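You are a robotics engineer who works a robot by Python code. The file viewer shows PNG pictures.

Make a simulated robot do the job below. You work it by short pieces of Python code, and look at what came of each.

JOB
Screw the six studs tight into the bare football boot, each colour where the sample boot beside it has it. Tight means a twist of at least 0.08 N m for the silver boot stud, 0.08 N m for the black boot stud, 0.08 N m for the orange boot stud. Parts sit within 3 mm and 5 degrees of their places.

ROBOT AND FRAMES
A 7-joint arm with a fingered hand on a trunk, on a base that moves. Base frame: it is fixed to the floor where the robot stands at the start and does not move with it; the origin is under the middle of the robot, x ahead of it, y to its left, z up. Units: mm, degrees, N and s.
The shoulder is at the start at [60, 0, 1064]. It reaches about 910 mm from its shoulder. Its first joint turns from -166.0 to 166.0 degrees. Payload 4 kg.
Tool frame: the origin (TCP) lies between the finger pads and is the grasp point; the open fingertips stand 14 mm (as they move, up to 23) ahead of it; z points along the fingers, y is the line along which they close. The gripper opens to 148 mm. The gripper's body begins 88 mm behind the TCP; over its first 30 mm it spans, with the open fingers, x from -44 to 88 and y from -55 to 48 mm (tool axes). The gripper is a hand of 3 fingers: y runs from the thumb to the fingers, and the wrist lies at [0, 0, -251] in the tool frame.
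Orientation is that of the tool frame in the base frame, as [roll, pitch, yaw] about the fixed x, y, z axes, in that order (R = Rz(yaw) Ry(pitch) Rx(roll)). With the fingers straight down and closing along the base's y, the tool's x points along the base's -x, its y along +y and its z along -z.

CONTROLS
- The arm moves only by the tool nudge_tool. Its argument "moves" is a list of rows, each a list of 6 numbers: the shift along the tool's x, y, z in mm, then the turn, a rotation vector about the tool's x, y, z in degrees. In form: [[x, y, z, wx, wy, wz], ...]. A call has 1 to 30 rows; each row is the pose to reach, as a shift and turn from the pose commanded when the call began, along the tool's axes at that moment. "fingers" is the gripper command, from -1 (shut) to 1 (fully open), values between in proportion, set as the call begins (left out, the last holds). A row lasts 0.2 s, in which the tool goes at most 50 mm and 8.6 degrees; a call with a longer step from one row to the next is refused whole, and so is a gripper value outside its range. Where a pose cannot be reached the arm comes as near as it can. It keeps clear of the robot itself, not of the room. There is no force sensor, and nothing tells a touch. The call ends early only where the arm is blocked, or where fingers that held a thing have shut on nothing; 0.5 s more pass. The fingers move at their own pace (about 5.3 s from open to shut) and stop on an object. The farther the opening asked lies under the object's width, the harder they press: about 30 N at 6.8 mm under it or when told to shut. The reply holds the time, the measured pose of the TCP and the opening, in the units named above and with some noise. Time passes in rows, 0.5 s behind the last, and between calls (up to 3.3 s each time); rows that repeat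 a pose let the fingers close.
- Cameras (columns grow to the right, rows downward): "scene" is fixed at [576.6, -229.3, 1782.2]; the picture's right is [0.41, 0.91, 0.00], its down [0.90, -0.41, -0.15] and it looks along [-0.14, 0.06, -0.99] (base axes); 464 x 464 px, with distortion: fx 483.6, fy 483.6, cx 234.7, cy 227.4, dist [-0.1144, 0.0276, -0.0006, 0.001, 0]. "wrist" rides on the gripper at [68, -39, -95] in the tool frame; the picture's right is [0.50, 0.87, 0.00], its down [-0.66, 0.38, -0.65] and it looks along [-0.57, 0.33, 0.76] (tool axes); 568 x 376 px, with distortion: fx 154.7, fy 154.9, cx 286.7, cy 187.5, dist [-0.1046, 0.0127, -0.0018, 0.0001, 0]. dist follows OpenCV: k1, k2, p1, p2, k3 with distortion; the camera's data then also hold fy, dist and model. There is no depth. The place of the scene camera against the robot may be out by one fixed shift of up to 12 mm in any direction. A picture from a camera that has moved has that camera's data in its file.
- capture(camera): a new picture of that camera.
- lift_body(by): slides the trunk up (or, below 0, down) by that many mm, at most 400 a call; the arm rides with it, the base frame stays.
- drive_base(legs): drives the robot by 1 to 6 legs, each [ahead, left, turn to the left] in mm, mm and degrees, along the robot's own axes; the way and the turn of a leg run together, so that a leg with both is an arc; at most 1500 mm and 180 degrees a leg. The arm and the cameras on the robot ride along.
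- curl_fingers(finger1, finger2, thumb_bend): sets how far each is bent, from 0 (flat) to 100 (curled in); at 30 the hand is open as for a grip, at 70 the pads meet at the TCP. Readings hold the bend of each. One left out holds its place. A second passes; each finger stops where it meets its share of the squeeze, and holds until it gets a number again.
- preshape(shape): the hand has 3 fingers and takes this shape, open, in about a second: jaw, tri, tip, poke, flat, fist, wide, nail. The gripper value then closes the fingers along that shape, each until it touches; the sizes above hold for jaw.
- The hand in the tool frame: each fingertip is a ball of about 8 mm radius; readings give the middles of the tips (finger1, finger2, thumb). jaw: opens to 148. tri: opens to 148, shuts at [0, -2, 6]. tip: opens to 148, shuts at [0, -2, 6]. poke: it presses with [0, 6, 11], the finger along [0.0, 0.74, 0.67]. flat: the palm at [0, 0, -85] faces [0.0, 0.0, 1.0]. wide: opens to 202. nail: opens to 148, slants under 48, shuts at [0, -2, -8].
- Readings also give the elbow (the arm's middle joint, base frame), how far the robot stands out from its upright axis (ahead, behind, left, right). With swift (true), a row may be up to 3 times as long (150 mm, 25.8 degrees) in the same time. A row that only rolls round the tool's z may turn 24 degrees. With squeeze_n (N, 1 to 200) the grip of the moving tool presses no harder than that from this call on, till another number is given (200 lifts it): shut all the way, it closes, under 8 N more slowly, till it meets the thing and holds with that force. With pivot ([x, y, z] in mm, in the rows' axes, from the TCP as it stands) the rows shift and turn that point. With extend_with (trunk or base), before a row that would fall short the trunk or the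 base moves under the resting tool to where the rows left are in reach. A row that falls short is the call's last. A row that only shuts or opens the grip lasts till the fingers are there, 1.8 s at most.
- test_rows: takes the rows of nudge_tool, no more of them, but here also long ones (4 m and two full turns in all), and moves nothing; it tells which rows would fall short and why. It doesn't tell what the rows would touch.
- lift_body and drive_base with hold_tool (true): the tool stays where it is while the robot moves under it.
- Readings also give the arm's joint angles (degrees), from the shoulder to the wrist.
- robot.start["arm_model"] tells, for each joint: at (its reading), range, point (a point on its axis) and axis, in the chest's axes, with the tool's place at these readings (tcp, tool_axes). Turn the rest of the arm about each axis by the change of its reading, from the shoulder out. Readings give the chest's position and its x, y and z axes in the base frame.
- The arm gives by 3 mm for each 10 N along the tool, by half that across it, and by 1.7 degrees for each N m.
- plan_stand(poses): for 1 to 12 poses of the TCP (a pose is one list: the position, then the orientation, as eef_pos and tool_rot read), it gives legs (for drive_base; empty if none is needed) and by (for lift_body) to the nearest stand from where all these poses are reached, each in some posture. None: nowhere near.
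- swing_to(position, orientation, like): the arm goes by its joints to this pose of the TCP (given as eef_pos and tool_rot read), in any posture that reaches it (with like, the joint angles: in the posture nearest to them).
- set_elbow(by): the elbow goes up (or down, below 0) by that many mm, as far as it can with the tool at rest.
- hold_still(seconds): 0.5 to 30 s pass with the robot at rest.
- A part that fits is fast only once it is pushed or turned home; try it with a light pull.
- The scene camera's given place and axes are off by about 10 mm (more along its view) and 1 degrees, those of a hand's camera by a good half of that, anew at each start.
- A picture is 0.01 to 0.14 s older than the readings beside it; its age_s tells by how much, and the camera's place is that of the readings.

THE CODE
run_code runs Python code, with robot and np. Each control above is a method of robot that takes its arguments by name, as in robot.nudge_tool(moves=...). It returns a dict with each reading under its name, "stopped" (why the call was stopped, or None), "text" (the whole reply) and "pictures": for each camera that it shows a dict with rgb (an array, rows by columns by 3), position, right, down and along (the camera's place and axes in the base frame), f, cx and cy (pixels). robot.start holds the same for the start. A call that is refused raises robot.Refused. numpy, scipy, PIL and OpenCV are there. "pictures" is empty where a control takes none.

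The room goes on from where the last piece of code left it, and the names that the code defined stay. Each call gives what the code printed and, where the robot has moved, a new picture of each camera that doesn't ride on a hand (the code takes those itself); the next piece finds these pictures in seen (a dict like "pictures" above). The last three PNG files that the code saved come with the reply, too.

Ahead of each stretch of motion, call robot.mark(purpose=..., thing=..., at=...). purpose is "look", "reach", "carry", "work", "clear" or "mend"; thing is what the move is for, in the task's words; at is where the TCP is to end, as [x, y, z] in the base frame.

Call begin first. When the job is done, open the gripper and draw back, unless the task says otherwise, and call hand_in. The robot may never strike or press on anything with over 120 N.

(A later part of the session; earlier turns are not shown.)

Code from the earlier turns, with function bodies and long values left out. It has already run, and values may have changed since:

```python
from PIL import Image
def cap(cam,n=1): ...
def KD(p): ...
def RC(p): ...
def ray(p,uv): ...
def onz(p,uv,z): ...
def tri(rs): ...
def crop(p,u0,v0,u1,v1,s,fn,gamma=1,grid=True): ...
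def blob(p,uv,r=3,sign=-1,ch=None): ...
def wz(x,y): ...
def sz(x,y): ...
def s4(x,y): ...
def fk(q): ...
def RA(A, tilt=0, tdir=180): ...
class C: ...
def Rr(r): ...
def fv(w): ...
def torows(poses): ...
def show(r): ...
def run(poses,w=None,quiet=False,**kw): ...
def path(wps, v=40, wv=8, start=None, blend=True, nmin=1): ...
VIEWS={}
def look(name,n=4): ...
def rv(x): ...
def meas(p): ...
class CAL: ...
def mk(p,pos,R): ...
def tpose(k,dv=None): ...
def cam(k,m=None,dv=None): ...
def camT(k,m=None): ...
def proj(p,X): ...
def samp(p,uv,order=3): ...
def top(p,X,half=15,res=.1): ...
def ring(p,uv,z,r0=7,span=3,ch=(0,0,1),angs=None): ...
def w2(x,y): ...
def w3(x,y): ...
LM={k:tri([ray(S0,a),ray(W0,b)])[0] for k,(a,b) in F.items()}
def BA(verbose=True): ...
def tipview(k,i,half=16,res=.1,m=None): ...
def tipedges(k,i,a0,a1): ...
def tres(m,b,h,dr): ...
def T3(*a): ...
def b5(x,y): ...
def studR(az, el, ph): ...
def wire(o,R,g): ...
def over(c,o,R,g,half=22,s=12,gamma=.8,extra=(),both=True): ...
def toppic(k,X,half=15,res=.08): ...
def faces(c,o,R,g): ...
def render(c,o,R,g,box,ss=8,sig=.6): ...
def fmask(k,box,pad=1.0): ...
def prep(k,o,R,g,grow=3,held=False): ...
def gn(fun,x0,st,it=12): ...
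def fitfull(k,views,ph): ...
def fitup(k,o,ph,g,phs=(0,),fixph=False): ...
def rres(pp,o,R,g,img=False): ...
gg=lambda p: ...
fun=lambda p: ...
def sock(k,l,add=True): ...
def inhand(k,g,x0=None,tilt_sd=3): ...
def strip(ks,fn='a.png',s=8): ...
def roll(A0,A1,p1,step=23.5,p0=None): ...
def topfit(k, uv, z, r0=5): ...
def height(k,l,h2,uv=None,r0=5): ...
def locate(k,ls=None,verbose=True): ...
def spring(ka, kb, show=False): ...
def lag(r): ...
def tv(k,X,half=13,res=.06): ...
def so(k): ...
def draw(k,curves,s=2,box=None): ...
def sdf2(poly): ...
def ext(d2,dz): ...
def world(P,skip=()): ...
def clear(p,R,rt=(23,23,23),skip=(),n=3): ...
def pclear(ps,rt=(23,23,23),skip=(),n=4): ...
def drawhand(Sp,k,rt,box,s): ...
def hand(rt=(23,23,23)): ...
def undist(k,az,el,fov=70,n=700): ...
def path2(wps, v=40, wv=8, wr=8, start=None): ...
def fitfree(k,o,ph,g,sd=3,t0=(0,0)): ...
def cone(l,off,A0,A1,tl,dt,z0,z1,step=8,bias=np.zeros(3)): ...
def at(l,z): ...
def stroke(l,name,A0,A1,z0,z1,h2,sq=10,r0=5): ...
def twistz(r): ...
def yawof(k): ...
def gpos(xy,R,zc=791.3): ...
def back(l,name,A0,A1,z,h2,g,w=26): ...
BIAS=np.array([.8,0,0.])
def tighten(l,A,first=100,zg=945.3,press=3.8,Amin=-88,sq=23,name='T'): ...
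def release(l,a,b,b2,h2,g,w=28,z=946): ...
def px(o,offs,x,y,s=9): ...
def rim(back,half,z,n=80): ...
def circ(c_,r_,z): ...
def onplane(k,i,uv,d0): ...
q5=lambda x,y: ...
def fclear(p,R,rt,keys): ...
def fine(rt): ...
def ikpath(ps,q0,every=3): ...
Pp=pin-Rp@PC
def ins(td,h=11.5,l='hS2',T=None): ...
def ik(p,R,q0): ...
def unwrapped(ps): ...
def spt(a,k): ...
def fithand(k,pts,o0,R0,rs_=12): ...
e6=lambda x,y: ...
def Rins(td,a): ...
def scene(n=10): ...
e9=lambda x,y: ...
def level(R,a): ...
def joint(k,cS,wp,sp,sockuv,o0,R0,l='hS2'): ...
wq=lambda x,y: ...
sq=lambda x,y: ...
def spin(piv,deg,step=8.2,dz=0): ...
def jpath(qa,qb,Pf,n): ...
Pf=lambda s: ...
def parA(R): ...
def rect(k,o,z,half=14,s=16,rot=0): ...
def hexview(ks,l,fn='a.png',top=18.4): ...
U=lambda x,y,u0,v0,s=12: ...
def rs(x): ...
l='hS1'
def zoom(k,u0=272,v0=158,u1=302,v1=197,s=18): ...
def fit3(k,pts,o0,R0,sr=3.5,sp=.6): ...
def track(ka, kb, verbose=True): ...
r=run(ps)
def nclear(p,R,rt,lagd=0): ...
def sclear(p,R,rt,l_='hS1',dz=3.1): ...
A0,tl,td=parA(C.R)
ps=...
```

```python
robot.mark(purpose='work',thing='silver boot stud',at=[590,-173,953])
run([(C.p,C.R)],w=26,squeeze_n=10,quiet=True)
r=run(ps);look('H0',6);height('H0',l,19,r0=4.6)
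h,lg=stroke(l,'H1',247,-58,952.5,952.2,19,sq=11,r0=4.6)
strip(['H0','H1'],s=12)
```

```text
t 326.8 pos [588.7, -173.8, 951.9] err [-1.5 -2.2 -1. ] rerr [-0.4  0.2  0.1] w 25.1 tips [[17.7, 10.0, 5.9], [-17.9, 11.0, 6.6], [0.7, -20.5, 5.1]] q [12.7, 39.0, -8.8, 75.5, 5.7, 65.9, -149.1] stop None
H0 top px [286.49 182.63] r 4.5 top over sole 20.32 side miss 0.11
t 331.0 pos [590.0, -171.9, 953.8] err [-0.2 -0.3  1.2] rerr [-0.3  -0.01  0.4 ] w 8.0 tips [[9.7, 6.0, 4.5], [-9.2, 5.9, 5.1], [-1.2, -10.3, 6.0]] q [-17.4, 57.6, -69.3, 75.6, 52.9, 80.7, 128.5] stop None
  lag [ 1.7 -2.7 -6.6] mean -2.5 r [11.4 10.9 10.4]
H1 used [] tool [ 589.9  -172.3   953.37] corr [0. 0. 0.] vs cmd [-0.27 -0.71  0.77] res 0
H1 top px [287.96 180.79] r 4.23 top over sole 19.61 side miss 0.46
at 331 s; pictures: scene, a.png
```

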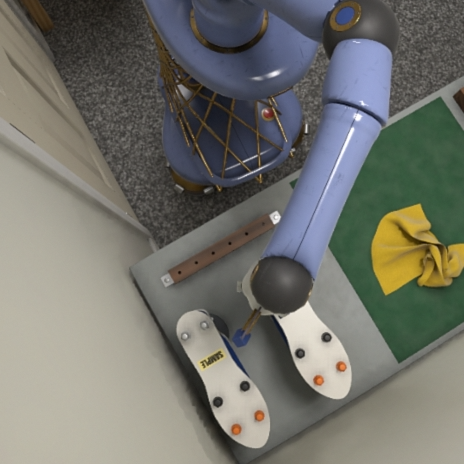

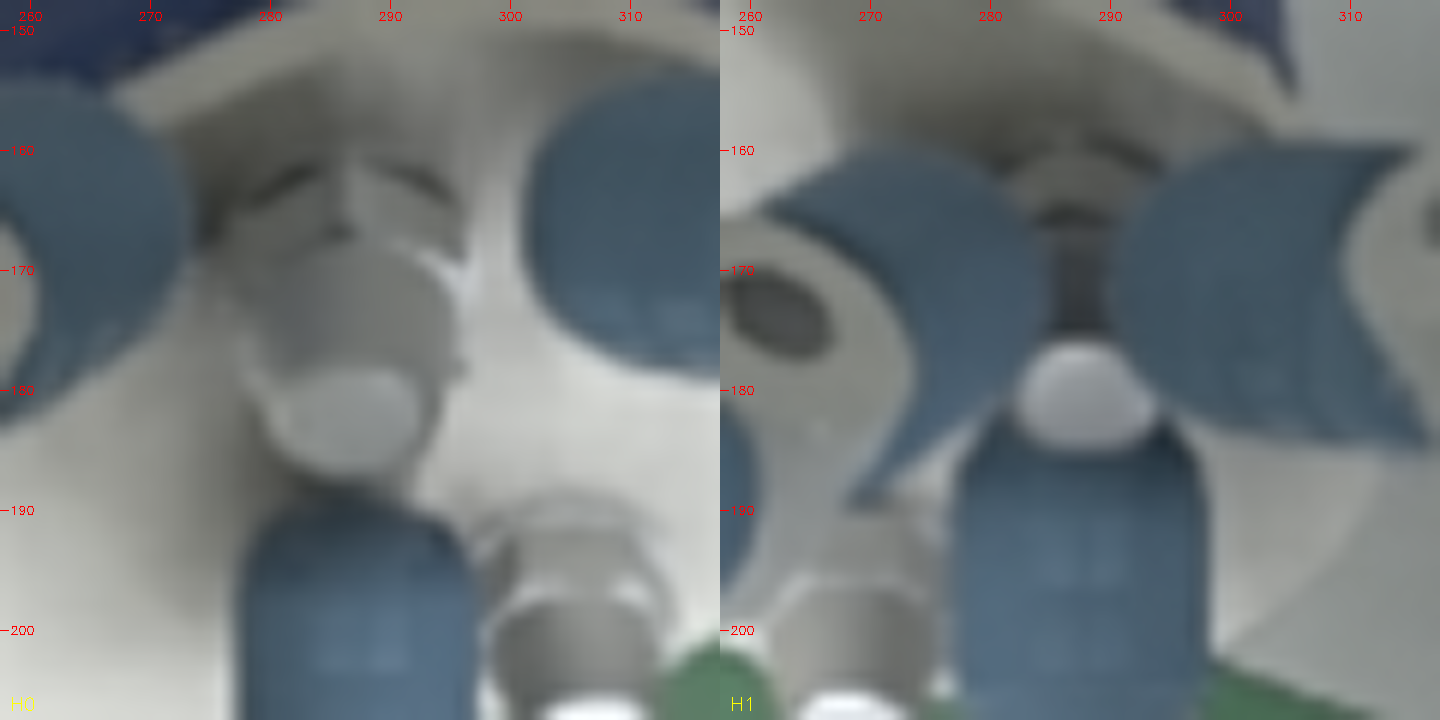

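```python
def back2(A0,A1,z0,z1,name,w=25):
    run([(C.p,C.R)],w=w,quiet=True)
    n=int(np.ceil((A1-A0)/23.5));As=np.linspace(A0,A1,n+1)[1:]
    zs=np.interp(As,[A0,115,180,A1],[z0,958.5,958.5,z1]) if A1>180 else np.interp(As,[A0,50,A1],[z0,z0+.8,z1])
    ps=[(at(l,z),RA(a)) for a,z in zip(As,zs)]
    print('clear',min(nclear(p-BIAS,R,(20,)*3) for p,R in path(ps,v=2,wv=4)))
    r=run(ps,swift=True);look(name,6);return height(name,l,19,r0=4.6)
back2(-58,247,952.2,951.2,'H2')
h,lg=stroke(l,'H3',247,-58,951.2,950.7,19,sq=10,r0=4.6)
strip(['H2','H3'],s=12)
```

```text
clear (2.4, 'f2l0')
t 335.2 pos [589.7, -171.7, 951.3] err [-0.5 -0.1 -0.3] rerr [-0.38 -0.16  0.3 ] w 26.8 tips [[17.3, 11.0, 6.3], [-17.4, 10.2, 5.2], [0.6, -20.8, 6.0]] q [13.2, 39.0, -8.0, 75.9, 5.2, 65.3, -149.0] stop None
H2 top px [286.75 182.63] r 4.62 top over sole 19.41 side miss 0.58
t 339.5 pos [588.2, -173.1, 953.1] err [-2.  -1.5  2. ] rerr [-0.3   0.09  0.4 ] w 9.2 tips [[9.3, 5.1, 4.7], [-9.3, 5.7, 6.0], [0.0, -12.2, 6.3]] q [-17.2, 57.8, -69.1, 75.4, 52.9, 80.8, 128.4] stop None
  lag [-1.3 -1.5  0. ] mean -0.9 r [10.6 10.9 12.2]
H3 used ['hS1'] tool [ 589.24 -173.03  952.39] corr [ 0.71 -0.31 -0.43] vs cmd [-0.93 -1.44  1.29] res 0.6
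H3 top px [286.92 181.25] r 4.33 top over sole 18.87 side miss 0.63
at 340 s; pictures: scene, a.png
```

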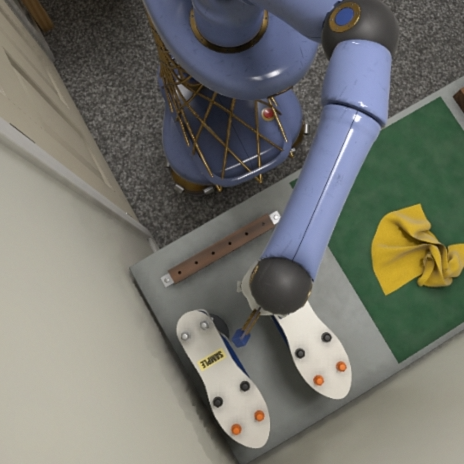

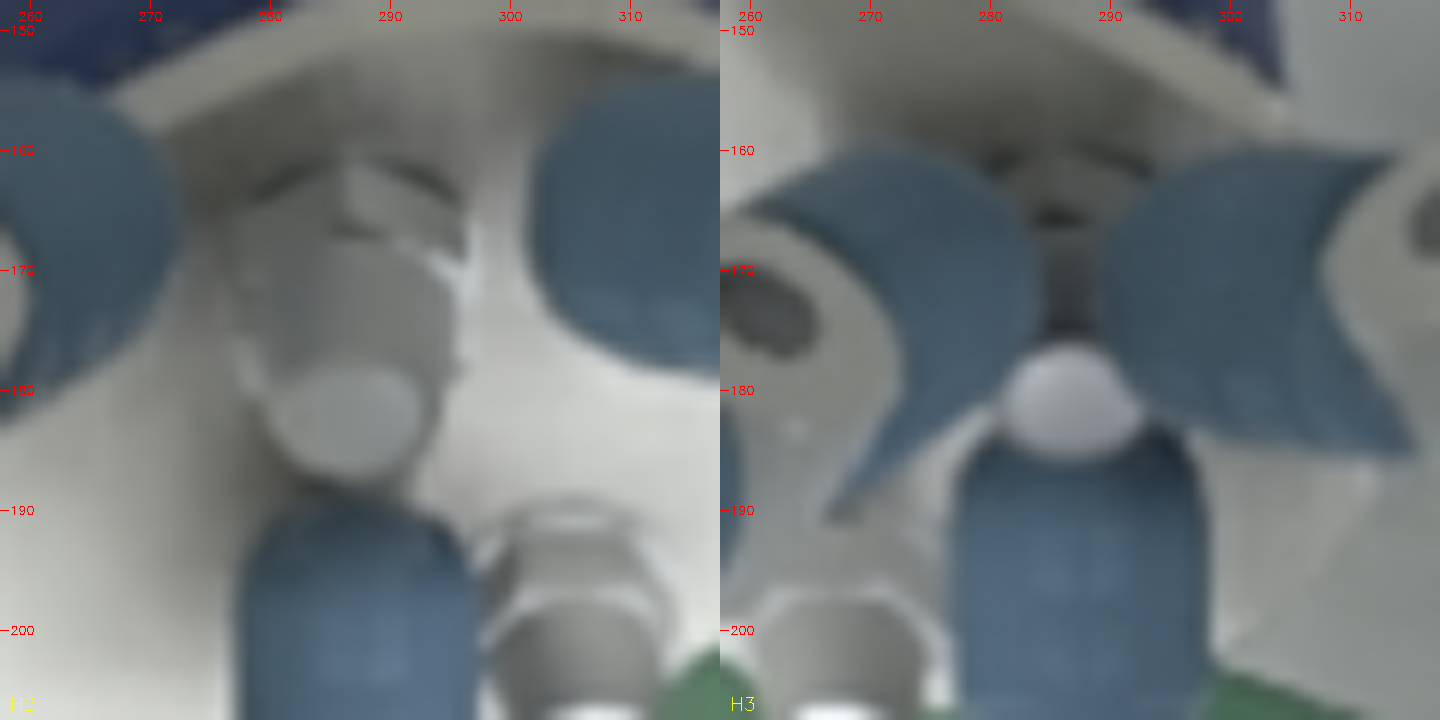

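```python
FREE=[]
back2(-58,247,950.7,950.6,'H4')
h,lg=stroke(l,'H5',247,-56,950.6,950.1,19,sq=10,r0=4.6)
run([(C.p,C.R)],w=25,quiet=True)
r=run(roll(-56,105,at(l,951.5)));look('H6',8);height('H6',l,18,r0=4.6)
strip(['H4','H5','H6'],s=8,fn='b.png');hexview(['H4','H5','H6'],l,top=18.6)
```

```text
clear (2.1, 'f2l0')
t 344.1 pos [590.4, -171.7, 951.3] err [ 0.2 -0.1  0.3] rerr [-0.36 -0.02  0.5 ] w 24.9 tips [[18.1, 10.8, 6.5], [-16.6, 9.7, 5.8], [0.2, -21.1, 6.0]] q [12.3, 39.0, -9.3, 76.0, 6.0, 65.3, -149.7] stop None
H4 top px [286.47 181.98] r 4.76 top over sole 19.99 side miss 0.55
t 348.5 pos [587.4, -171.7, 950.4] err [-2.8 -0.1 -0.1] rerr [-0.31  0.08  0.4 ] w 9.1 tips [[9.5, 5.5, 4.7], [-7.6, 5.2, 5.8], [0.3, -12.1, 6.7]] q [-17.4, 57.6, -69.1, 75.8, 52.7, 80.5, 126.5] stop None
  lag [ 0.1 -4.4  1.4] mean -1.0 r [11.   9.2 12.1]
H5 used [] tool [ 588.24 -171.89  950.62] corr [0. 0. 0.] vs cmd [-1.93 -0.3   0.12] res 0
H5 top px [287.1  180.45] r 4.08 top over sole 18.06 side miss 0.94
t 351.9 pos [588.0, -172.4, 951.0] err [-2.2 -0.8 -0.9] rerr [-0.66 -0.14  0.3 ] w 25.5 tips [[17.7, 10.6, 6.4], [-17.6, 9.5, 6.1], [-0.9, -21.0, 6.4]] q [-5.2, 44.1, -39.3, 76.2, 27.7, 69.0, -21.1] stop None
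H6 top px [287.26 181.55] r 5.03 top over sole 17.83 side miss 0.15
H4 [ 0.93  0.82 18.6 ]
H5 [-0.52 -0.89 18.6 ]
H6 [-0.33  0.56 18.6 ]
at 352 s; pictures: scene, b.png, a.png
```

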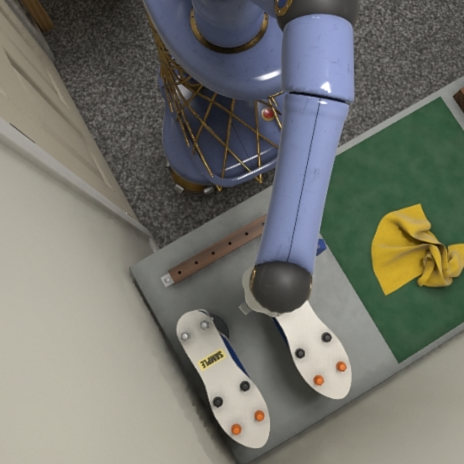

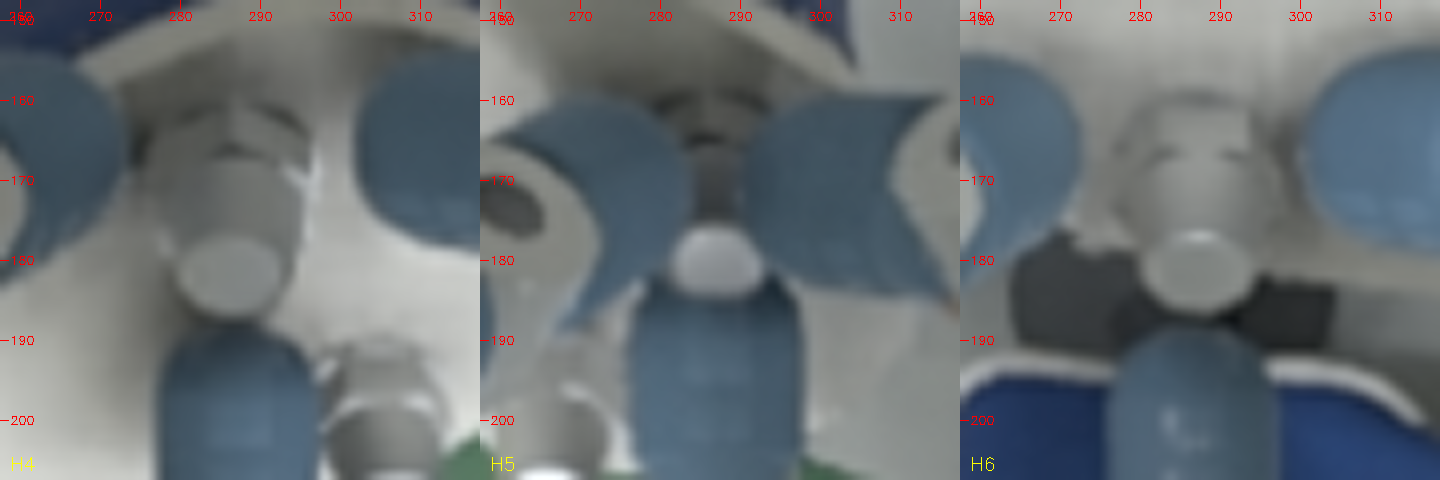

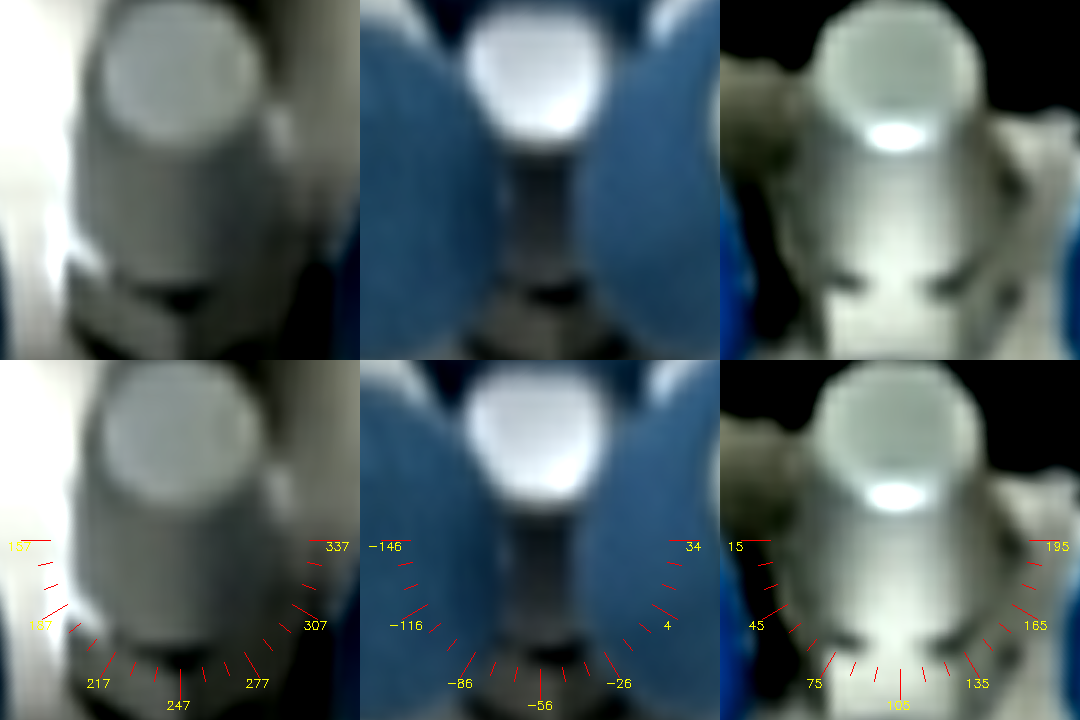

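```python
BIAS[:]=[1.1,.7,.4]
robot.mark(purpose='work',thing='silver boot stud',at=[590,-173,942])
P=at(l,945.2);r=run([(at(l,948),RA(104)),(P,RA(103))])
run([(P,C.R)]*3,w=0,squeeze_n=23,quiet=True);lag(C.r)
P=at(l,941.4);r=run([(P,RA(97))]+roll(97,0,P,p0=P,step=20));lg=lag(r);look('H7',8);A=0
strip(['H6','H7'],s=12)
```

```text
t 352.7 pos [590.1, -172.4, 945.5] err [-0.5 -0.5 -0.1] rerr [-0.57 -0.14  0.5 ] w 25.5 tips [[17.7, 10.6, 6.4], [-17.6, 9.5, 6.1], [-0.9, -21.0, 6.4]] q [-6.1, 45.3, -41.0, 76.2, 29.5, 69.0, -20.2] stop None
  lag [ 0.4 -2.8  1.7] mean -0.3 r [12.9 14.  13.7]
t 355.9 pos [589.0, -173.0, 944.1] err [-1.6 -1.1  2.3] rerr [-0.35  0.2   0.6 ] w 14.7 tips [[12.6, 6.1, 5.2], [-10.9, 7.1, 4.4], [-0.2, -12.8, 4.8]] q [-14.7, 54.1, -61.1, 75.8, 46.5, 76.3, 73.4] stop None
  lag [-4.2 -3.1 -0.9] mean -2.7 r [14.  13.  12.8]
at 356 s; pictures: scene, a.png
```

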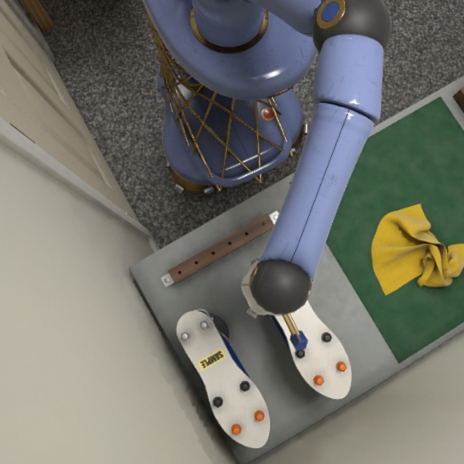

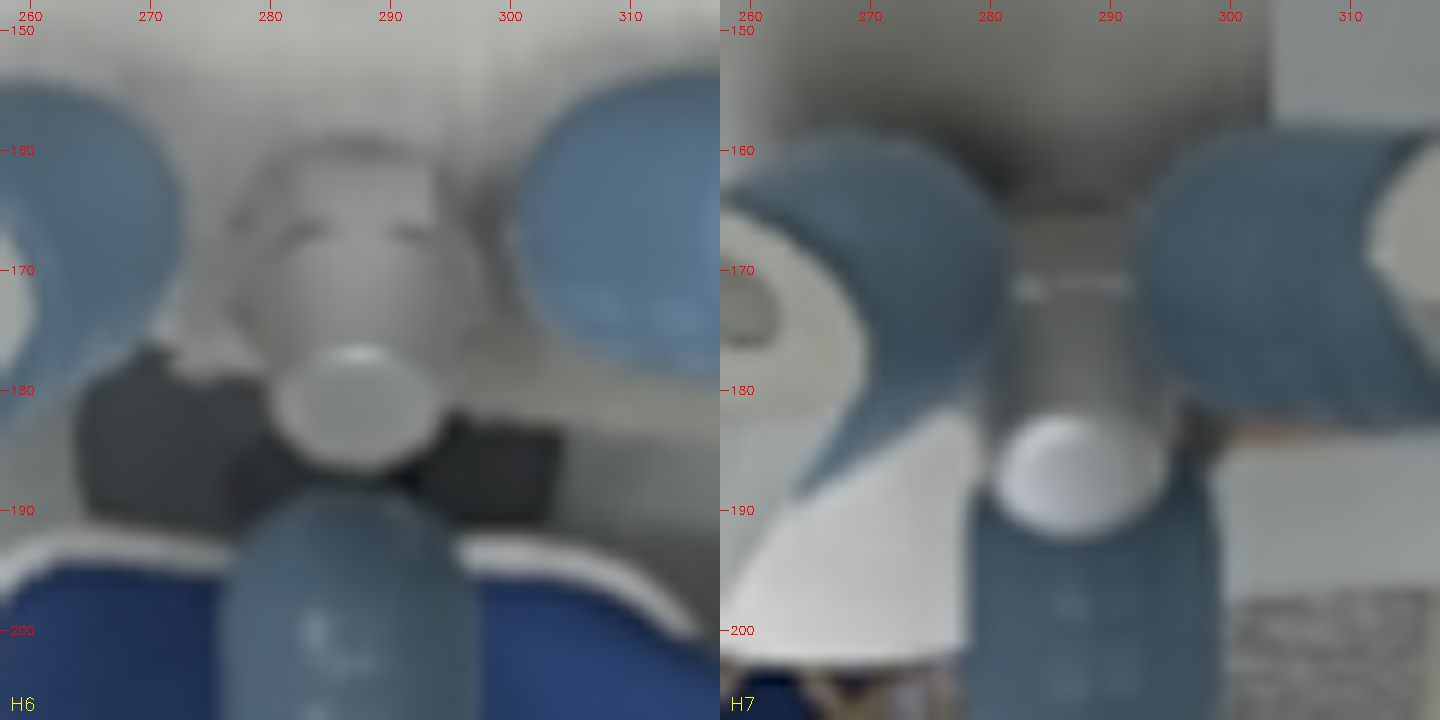

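```python
r=run(roll(0,-48,C.p,step=16));lg=lag(r);look('H8',8);A=-48
strip(['H7','H8'],s=12)
```

```text
t 357.0 pos [589.4, -173.1, 943.8] err [-1.2 -1.2  2. ] rerr [-0.59 -0.13  0.5 ] w 14.6 tips [[12.8, 2.5, 4.7], [-9.2, 10.8, 4.6], [-0.2, -12.8, 4.8]] q [-17.1, 57.5, -67.6, 76.4, 52.2, 78.8, 118.5] stop None
  lag [-18.9 -19.6  -0.9] mean -13.1 r [13.  14.2 12.8]
at 357 s; pictures: scene, a.png
```

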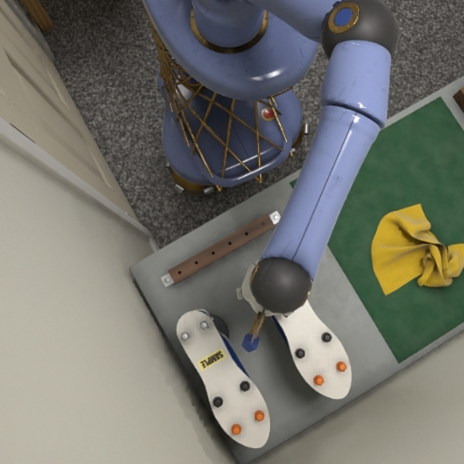

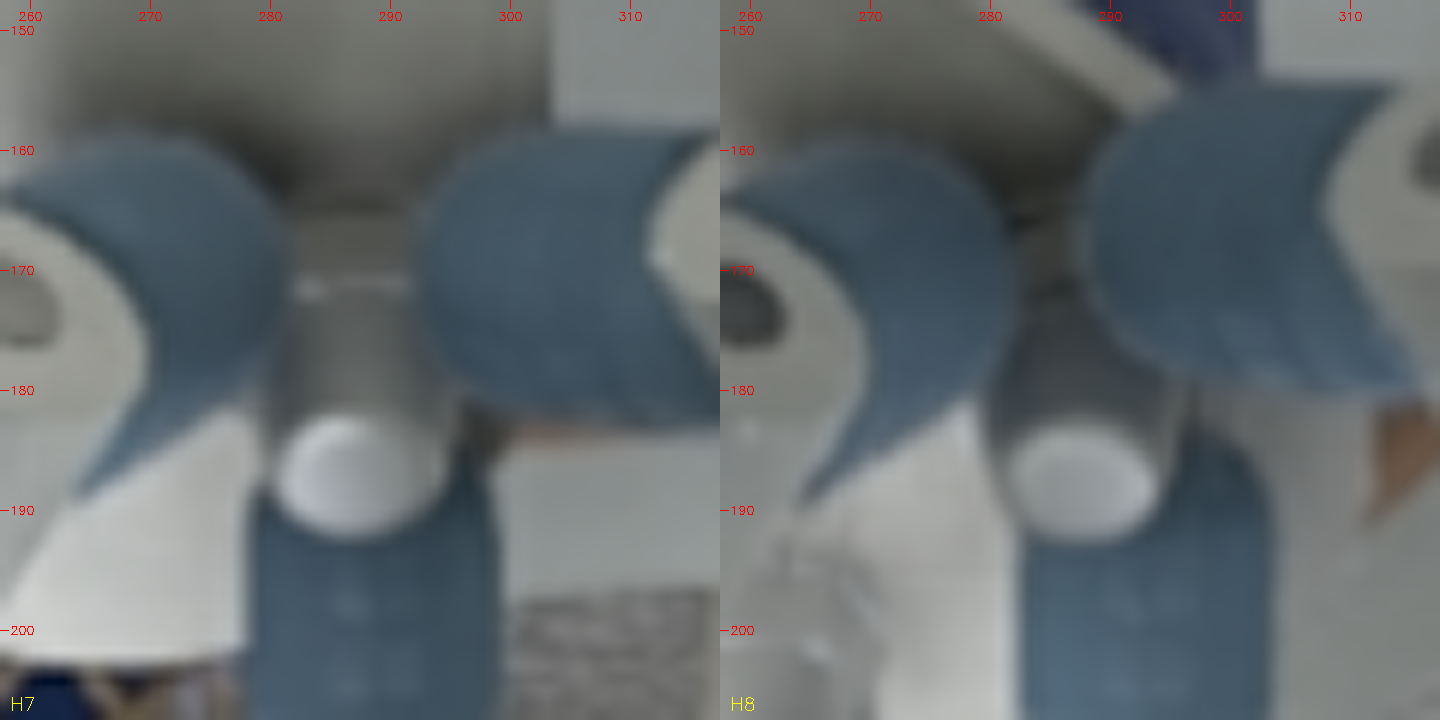

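```python
P=at(l,945.5)
r=run([(P,C.R)]*4,w=25);lag(r);look('H9',8);spring('H8','H9');print('yaw under load',round(yawof('H8'),2),'free',round(yawof('H9'),2))
hexview(['H9'],l,top=18.2);print([k for k in VIEWS])
```

```text
t 358.3 pos [589.6, -172.8, 946.0] err [-1.  -0.9  0.1] rerr [-0.45  0.21  0.3 ] w 24.4 tips [[18.5, 8.5, 4.8], [-15.2, 11.9, 4.8], [0.2, -18.6, 5.9]] q [-17.0, 57.4, -67.6, 76.1, 52.0, 79.2, 118.8] stop None
  lag [-5.3 -8.1  0.6] mean -4.3 r [20.4 19.3 18.6]
spring H8 H9 n 28 rot [-0.117  0.1    0.2  ] shift [-0.6   0.47 -1.98] sd 0.051 twist Nm 0.118
yaw under load 0.53 free 0.32
H9 [-0.52  0.57 18.2 ]
['W0', 'W1', 'W2', 'W3', 'W4', 'W5', 'W6', 'W7', 'W8', 'W9', 'A1', 'A2', 'A3', 'A4', 'A5', 'A6', 'A7', 'A8', 'A9', 'A10', 'A11', 'A12', 'A13', 'A14', 'A15', 'A16', 'A16b', 'A17', 'A18', 'A19', 'A20', 'B1', 'B2', 'B3', 'B4', 'B5', 'B6', 'B7', 'B8', 'B9', 'B10', 'B11', 'B12', 'B13', 'B14', 'B15', 'B16', 'B17', 'B18', 'C1', 'C2', 'C3', 'C4', 'C5', 'C6', 'C7', 'C8', 'C9', 'C10', 'C11', 'C12', 'C13', 'C14', 'C15', 'C16', 'C17', 'C18', 'C19', 'C20', 'C21', 'C22', 'C23', 'D1', 'D2', 'D3', 'D4', 'D5', 'D6', 'D7', 'D8', 'D9', 'D10', 'D11', 'D12', 'D13', 'D14', 'D15', 'D16', 'E0', 'E1', 'E2', 'E3', 'E4', 'E5', 'E6', 'E7', 'E8', 'E9', 'E10', 'E11', 'E12', 'E13', 'E14', 'F0', 'F1', 'F2', 'F3', 'F4', 'F5', 'F6', 'F7', 'F8', 'F9', 'F10', 'F11', 'F12', 'F13', 'F14', 'G0', 'G1', 'G2', 'G3', 'G4', 'G5', 'G6', 'G7', 'H0', 'H1', 'H2', 'H3', 'H4', 'H5', 'H6', 'H7', 'H8', 'H9']
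at 358 s; pictures: scene, a.png
```

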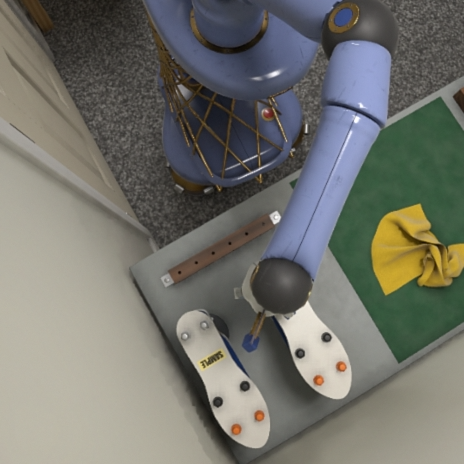

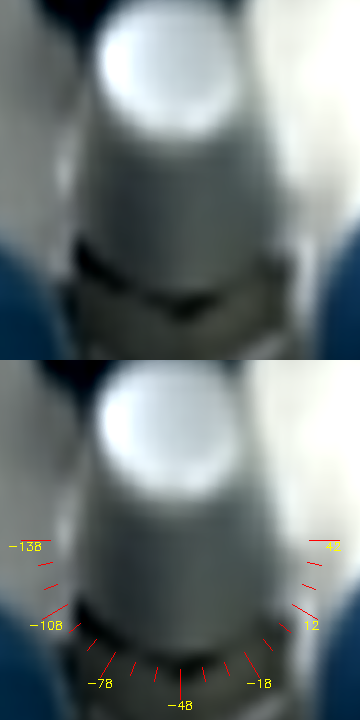

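```python
As=np.linspace(-48,104,8)[1:];zs=np.interp(As,[-48,10,58,104],[945.5,952,952,945.2])
ps=[(at(l,z),RA(a)) for a,z in zip(As,zs)]
print('clear',min(nclear(p-BIAS,R,(20,)*3) for p,R in path(ps,v=2,wv=4)))
r=run(ps,swift=True);look('H10',8)
P=at(l,945.2);run([(P,C.R)]*3,w=0,squeeze_n=24,quiet=True);lag(C.r)
P=at(l,941.3);r=run([(P,RA(98))]+roll(98,56,P,p0=P,step=14));lg=lag(r);look('H11',10)
strip(['H10','H11'],s=12)
```

```text
clear (0.6, 'f2l0')
t 360.3 pos [589.6, -172.6, 946.1] err [-1.  -0.7  0.5] rerr [-0.38  0.11  0.4 ] w 24.8 tips [[17.3, 9.7, 6.2], [-16.5, 10.0, 5.1], [0.1, -20.1, 5.9]] q [-5.9, 45.3, -40.9, 76.1, 29.4, 69.2, -21.2] stop None
  lag [ 2.4 -1.   0.4] mean 0.6 r [13.3 13.8 13.7]
t 363.1 pos [588.5, -172.1, 944.8] err [-2.1 -0.2  3.1] rerr [-0.54  0.18  0.5 ] w 15.0 tips [[11.5, -0.6, 2.5], [-6.1, 12.5, 3.3], [0.7, -9.6, 2.5]] q [-10.8, 49.0, -50.8, 76.0, 37.3, 72.1, 22.3] stop None
  lag [-33.  -34.    4.2] mean -20.9 r [11.5 13.9  9.6]
at 363 s; pictures: scene, a.png
```

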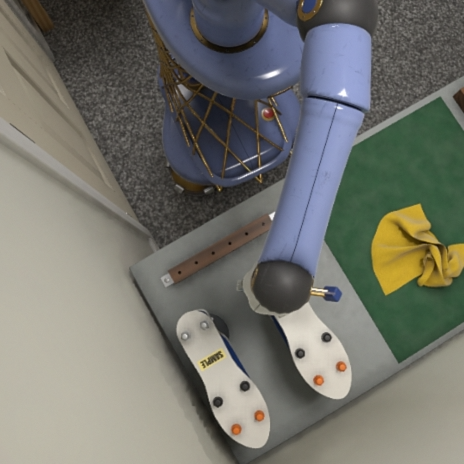

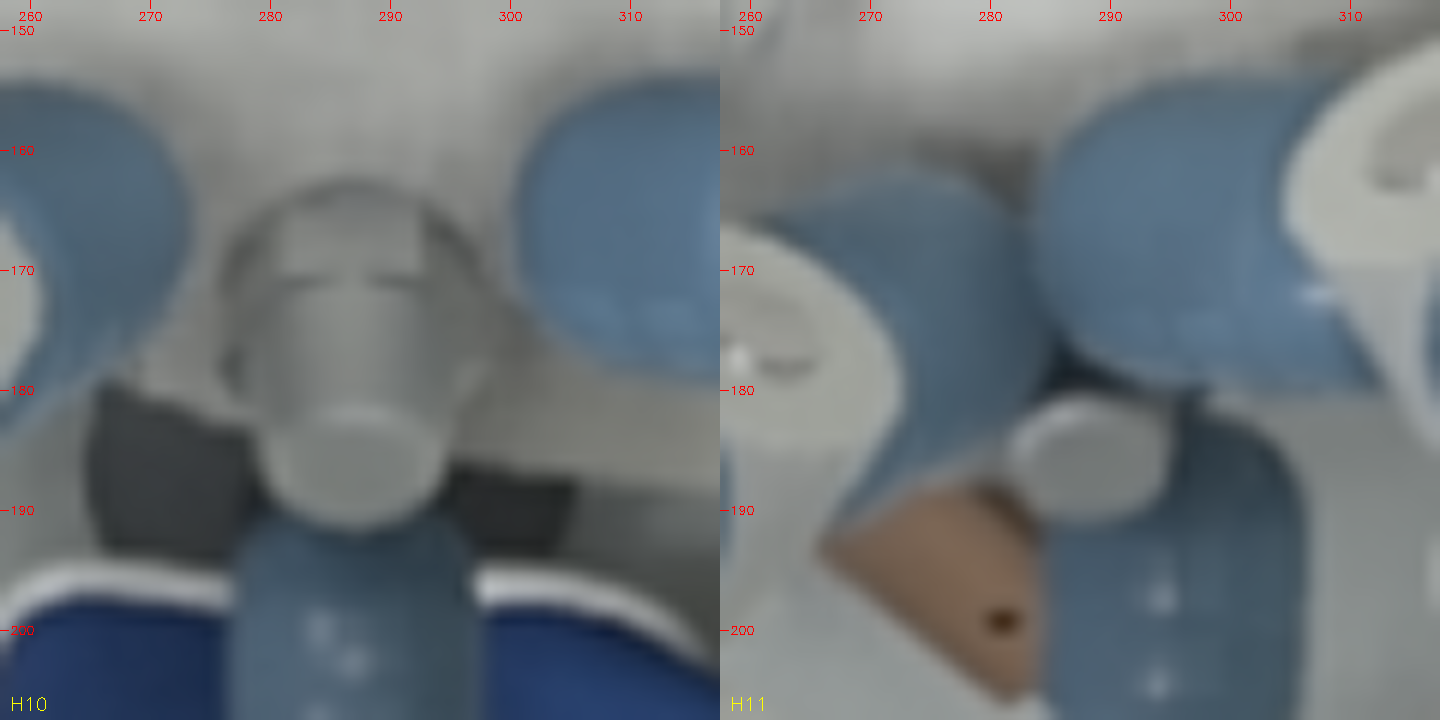

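```python
robot.mark(purpose='clear',thing='silver boot stud',at=[590,-173,946])
P=at(l,945.8)
r=run([(P,C.R)]*5,w=25);lag(r);look('H12',10);spring('H11','H12');print('yaw under load',round(yawof('H11'),2),'free',round(yawof('H12'),2))
hexview(['H9','H10','H12'],l,top=18.2)
ks=list(VIEWS)
for a,b in zip(ks,ks[1:]):
    va,vb=VIEWS[a],VIEWS[b]
    if 'cp' in va and 'cp' in vb and 938<va['cp'][2]<943.5 and va['cR'][2,2]<-.99 and np.allclose(va['cR'],vb['cR'],atol=1e-3):
        try:
            print(va['cp'].round(),vb['cp'].round(),round(yawof(a)-yawof(b),2),end=' ');spring(a,b)
        except Exception as e: print(a,b,e)
```

```text
t 364.6 pos [588.6, -173.4, 946.1] err [-2.  -1.5 -0.1] rerr [-0.49  0.32  0.4 ] w 25.0 tips [[17.5, 2.0, 4.4], [-10.5, 14.4, 3.2], [-0.3, -16.5, 5.2]] q [-10.6, 49.1, -50.8, 75.7, 37.2, 72.3, 22.5] stop None
  lag [-23.5 -23.9  -1. ] mean -16.1 r [17.6 17.8 16.5]
spring H11 H12 n 135 rot [-0.033 -0.124  0.152] shift [ 0.44  0.14 -1.29] sd 0.024 twist Nm 0.089
yaw under load 0.56 free 0.38
H9 [-0.52  0.57 18.2 ]
H10 [ 0.07 -0.45 18.2 ]
H12 [-0.87 -0.16 18.2 ]
[ 772. -163.  940.] [ 772. -163.  946.] 0.5 spring A18 A19 n 19 rot [-0.2   -0.085  0.508] shift [-0.3  -0.06 -0.28] sd 0.136 twist Nm 0.299
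[ 767. -117.  941.] [ 767. -117.  964.] 0.4 spring B17 B18 n 60 rot [ 1.744 -0.416  0.145] shift [-3.99 -0.19 -0.3 ] sd 0.463 twist Nm 0.085
[ 712. -117.  940.] [ 712. -117.  947.] 0.35 spring C14 C15 n 6 rot [-0.331 -1.036 -0.118] shift [-4.23 -0.03 -4.86] sd 0.104 twist Nm -0.07
[ 712. -117.  941.] [ 712. -117.  944.] 0.27 spring C22 C23 n 74 rot [-0.152  0.02   0.304] shift [ 0.85  1.   -0.19] sd 0.014 twist Nm 0.179
[ 716. -170.  942.] [ 716. -170.  946.] 0.63 spring D14 D15 n 39 rot [-0.511 -0.743  0.505] shift [-1.94  0.23 -0.27] sd 0.375 twist Nm 0.297
[ 587. -134.  942.] [ 587. -134.  946.] 0.19 spring F8 F9 n 84 rot [-0.811 -0.292  0.262] shift [-3.49  5.06 -5.67] sd 0.066 twist Nm 0.154
[ 587. -134.  942.] [ 587. -134.  946.] 0.28 spring F11 F12 n 80 rot [-0.038 -0.021  0.257] shift [-0.63 -0.18 -0.03] sd 0.033 twist Nm 0.151
[ 587. -134.  942.] [ 587. -134.  946.] 0.17 spring F13 F14 n 33 rot [-0.128  0.051  0.176] shift [-0.05  0.07 -1.47] sd 0.064 twist Nm 0.104
[ 591. -172.  942.] [ 591. -172.  946.] 0.21 spring H8 H9 n 28 rot [-0.117  0.1    0.2  ] shift [-0.6   0.47 -1.98] sd 0.051 twist Nm 0.118
[ 591. -172.  942.] [ 591. -172.  946.] 0.18 spring H11 H12 n 135 rot [-0.033 -0.124  0.152] shift [ 0.44  0.14 -1.29] sd 0.024 twist Nm 0.089
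at 365 s; pictures: scene, a.png
```

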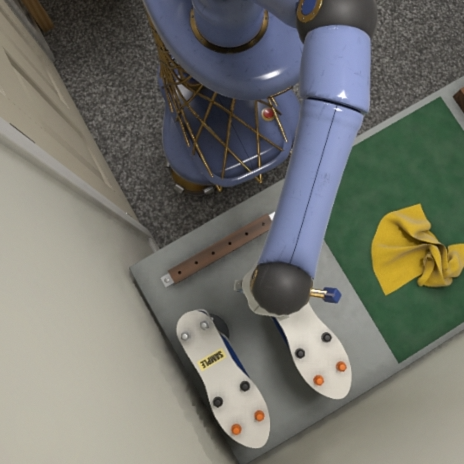

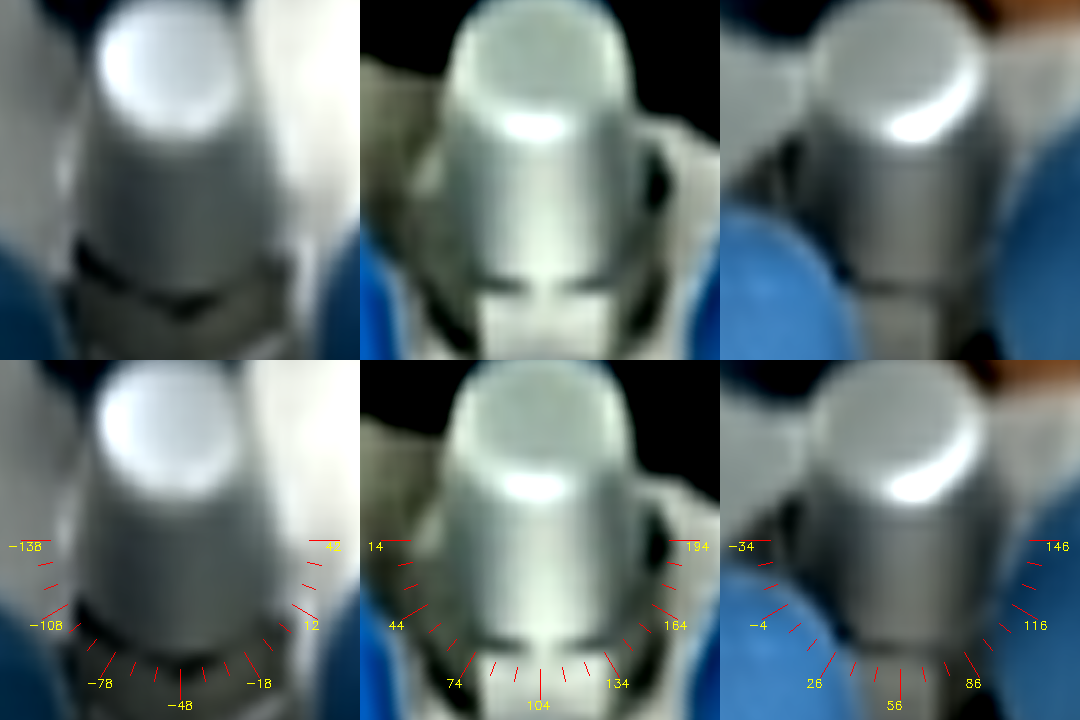

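```python
look('H13',10);rr_=robot.capture(camera='wrist');print(rr_['time_s'],rr_['fingertips']);spring('H11','H13')
print({k:round(yawof(k),2) for k in VIEWS if k[0] in'FH'})
print({k:(round(yawof(k),2),round(VIEWS[k]['cp'][2])) for k in VIEWS if k[0] in'BC'})
hexview(['H10','H13'],l,top=18.2)
As=np.linspace(56,225,9)[1:];zs=np.interp(As,[56,115,180,225],[945.8,958.5,958.5,946])
ps=[(at(l,z),RA(a)) for a,z in zip(As,zs)]
print('clear',min(nclear(p-BIAS,R,(20,)*3) for p,R in path(ps,v=2,wv=4)))
```

```text
Traceback (most recent call last):
  File "code153", line 1, in <module>
    look('H13',10);rr_=robot.capture(camera='wrist');print(rr_['time_s'],rr_['fingertips']);spring('H11','H13')
                                                           ~~~^^^^^^^^^^
KeyError: 'time_s'
at 365 s; pictures: none, as the robot has not moved
```

```python
spring('H11','H13')
print({k:round(float(yawof(k)),2) for k in VIEWS if k[0] in'FH'})
print({k:(round(float(yawof(k)),2),round(VIEWS[k]['cp'][2])) for k in VIEWS if k[0] in'ABCD'})
hexview(['H10','H13'],l,top=18.2);strip(['H12','H13'],'b.png',12)
As=np.linspace(56,225,9)[1:];zs=np.interp(As,[56,115,180,225],[945.8,958.5,958.5,946])
ps=[(at(l,z),RA(a)) for a,z in zip(As,zs)]
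print('clear',min(nclear(p-BIAS,R,(20,)*3) for p,R in path(ps,v=2,wv=4)))
```

```text
spring H11 H13 n 135 rot [-0.033 -0.125  0.151] shift [ 0.43  0.12 -1.27] sd 0.026 twist Nm 0.089
{'F0': 0.3, 'F1': 0.27, 'F2': 0.12, 'F3': 0.41, 'F4': 0.27, 'F5': 0.59, 'F6': 0.25, 'F7': 0.43, 'F8': 0.57, 'F9': 0.38, 'F10': 0.3, 'F11': 0.67, 'F12': 0.39, 'F13': 0.57, 'F14': 0.4, 'H0': 0.1, 'H1': 0.36, 'H2': 0.37, 'H3': 0.39, 'H4': 0.58, 'H5': 0.38, 'H6': 0.28, 'H7': 0.55, 'H8': 0.53, 'H9': 0.32, 'H10': 0.44, 'H11': 0.56, 'H12': 0.38, 'H13': 0.38}
{'A1': (0.02, 950), 'A2': (-0.07, 944), 'A3': (-0.02, 943), 'A4': (0.2, 944), 'A5': (-0.25, 944), 'A6': (-0.17, 944), 'A7': (0.09, 944), 'A8': (0.03, 944), 'A9': (-0.03, 945), 'A10': (0.03, 945), 'A11': (0.02, 945), 'A12': (-0.01, 946), 'A13': (0.09, 945), 'A14': (0.18, 945), 'A15': (-0.04, 944), 'A16': (0.03, 944), 'A16b': (0.03, 944), 'A17': (0.09, 947), 'A18': (0.47, 940), 'A19': (-0.03, 946), 'A20': (-0.04, 965), 'B1': (0.07, 825), 'B2': (-0.0, 799), 'B3': (0.03, 799), 'B4': (0.1, 976), 'B5': (0.09, 950), 'B6': (0.12, 947), 'B7': (-0.01, 947), 'B8': (-0.07, 950), 'B9': (0.24, 948), 'B10': (-0.3, 947), 'B11': (0.09, 947), 'B12': (-0.33, 946), 'B13': (0.41, 947), 'B14': (-0.42, 946), 'B15': (0.35, 947), 'B16': (0.18, 941), 'B17': (0.17, 941), 'B18': (-0.23, 964), 'C1': (-0.25, 824), 'C2': (-0.14, 800), 'C3': (-0.16, 798), 'C4': (-0.02, 975), 'C5': (-0.0, 950), 'C6': (0.07, 945), 'C7': (-0.16, 945), 'C8': (0.13, 948), 'C9': (0.35, 946), 'C10': (-0.35, 946), 'C11': (0.36, 946), 'C12': (0.08, 945), 'C13': (-0.17, 946), 'C14': (0.51, 940), 'C15': (0.17, 947), 'C16': (-0.02, 945), 'C17': (0.13, 942), 'C18': (0.35, 942), 'C19': (-0.35, 946), 'C20': (0.23, 955), 'C21': (0.05, 945), 'C22': (0.47, 941), 'C23': (0.2, 944), 'D1': (0.02, 823), 'D2': (-0.03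, 802), 'D3': (0.0, 801), 'D4': (0.19, 976), 'D5': (0.11, 952), 'D6': (0.07, 948), 'D7': (-0.19, 946), 'D8': (-0.21, 949), 'D9': (0.23, 947), 'D10': (0.02, 946), 'D11': (0.32, 946), 'D12': (-0.19, 945), 'D13': (0.37, 946), 'D14': (0.94, 942), 'D15': (0.31, 946), 'D16': (0.21, 966)}
H10 [ 0.07 -0.45 18.2 ]
H13 [-0.84 -0.17 18.2 ]
clear (2.5, 'f0l0')
at 365 s; pictures: a.png, b.png
```

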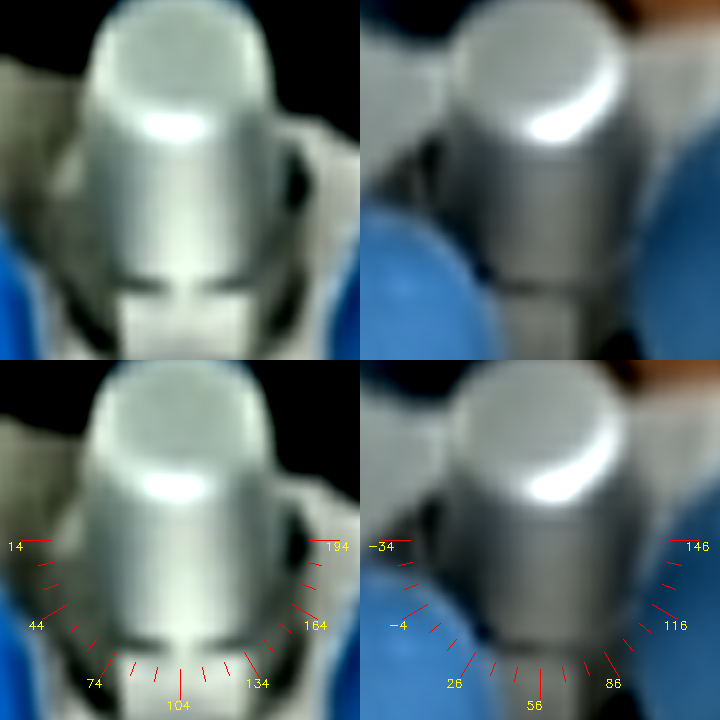

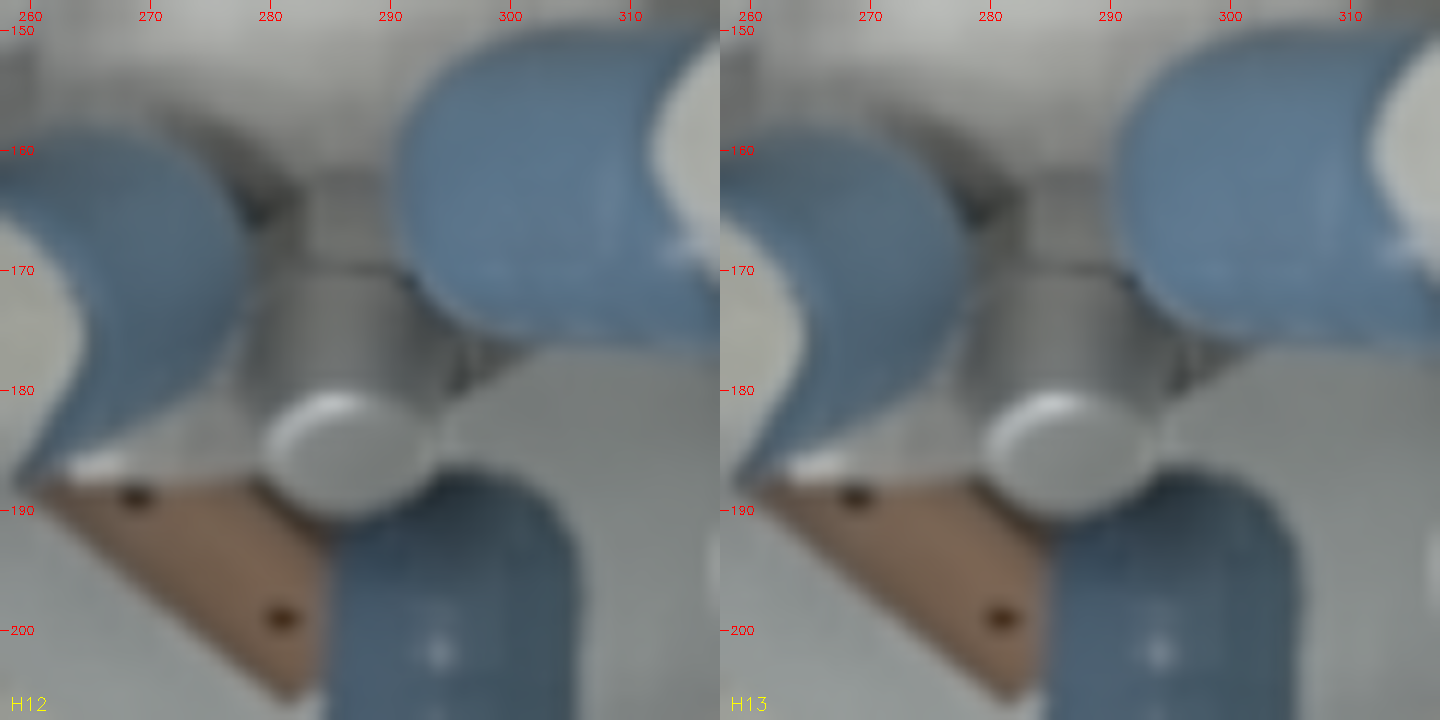

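```python
robot.mark(purpose='work',thing='silver boot stud',at=[590,-173,942])
As=np.r_[60,np.linspace(60,225,8)[1:]];zs=np.interp(As,[60,115,180,225],[949,958.5,958.5,945.2])
ps=[(at(l,z),RA(a)) for a,z in zip(As,zs)]
r=run(ps,swift=True);lag(r);look('H14',10)
hexview(['H10','H14'],l,top=18.2);strip(['H10','H14'],'b.png',12);print(yawof('H14'))
```

```text
t 366.8 pos [590.1, -173.7, 945.2] err [-0.5 -1.8 -0.4] rerr [-0.22  0.04  0.3 ] w 25.2 tips [[16.3, 9.3, 6.4], [-17.0, 9.5, 6.3], [-0.1, -20.5, 6.0]] q [9.3, 40.0, -14.4, 76.0, 10.0, 65.2, -130.1] stop None
  lag [-0.3  0.8 -0.3] mean 0.1 r [18.8 19.5 20.5]
H10 [ 0.07 -0.45 18.2 ]
H14 [-0.09 -0.38 18.2 ]
0.28720943912652824
at 367 s; pictures: scene, a.png, b.png
```

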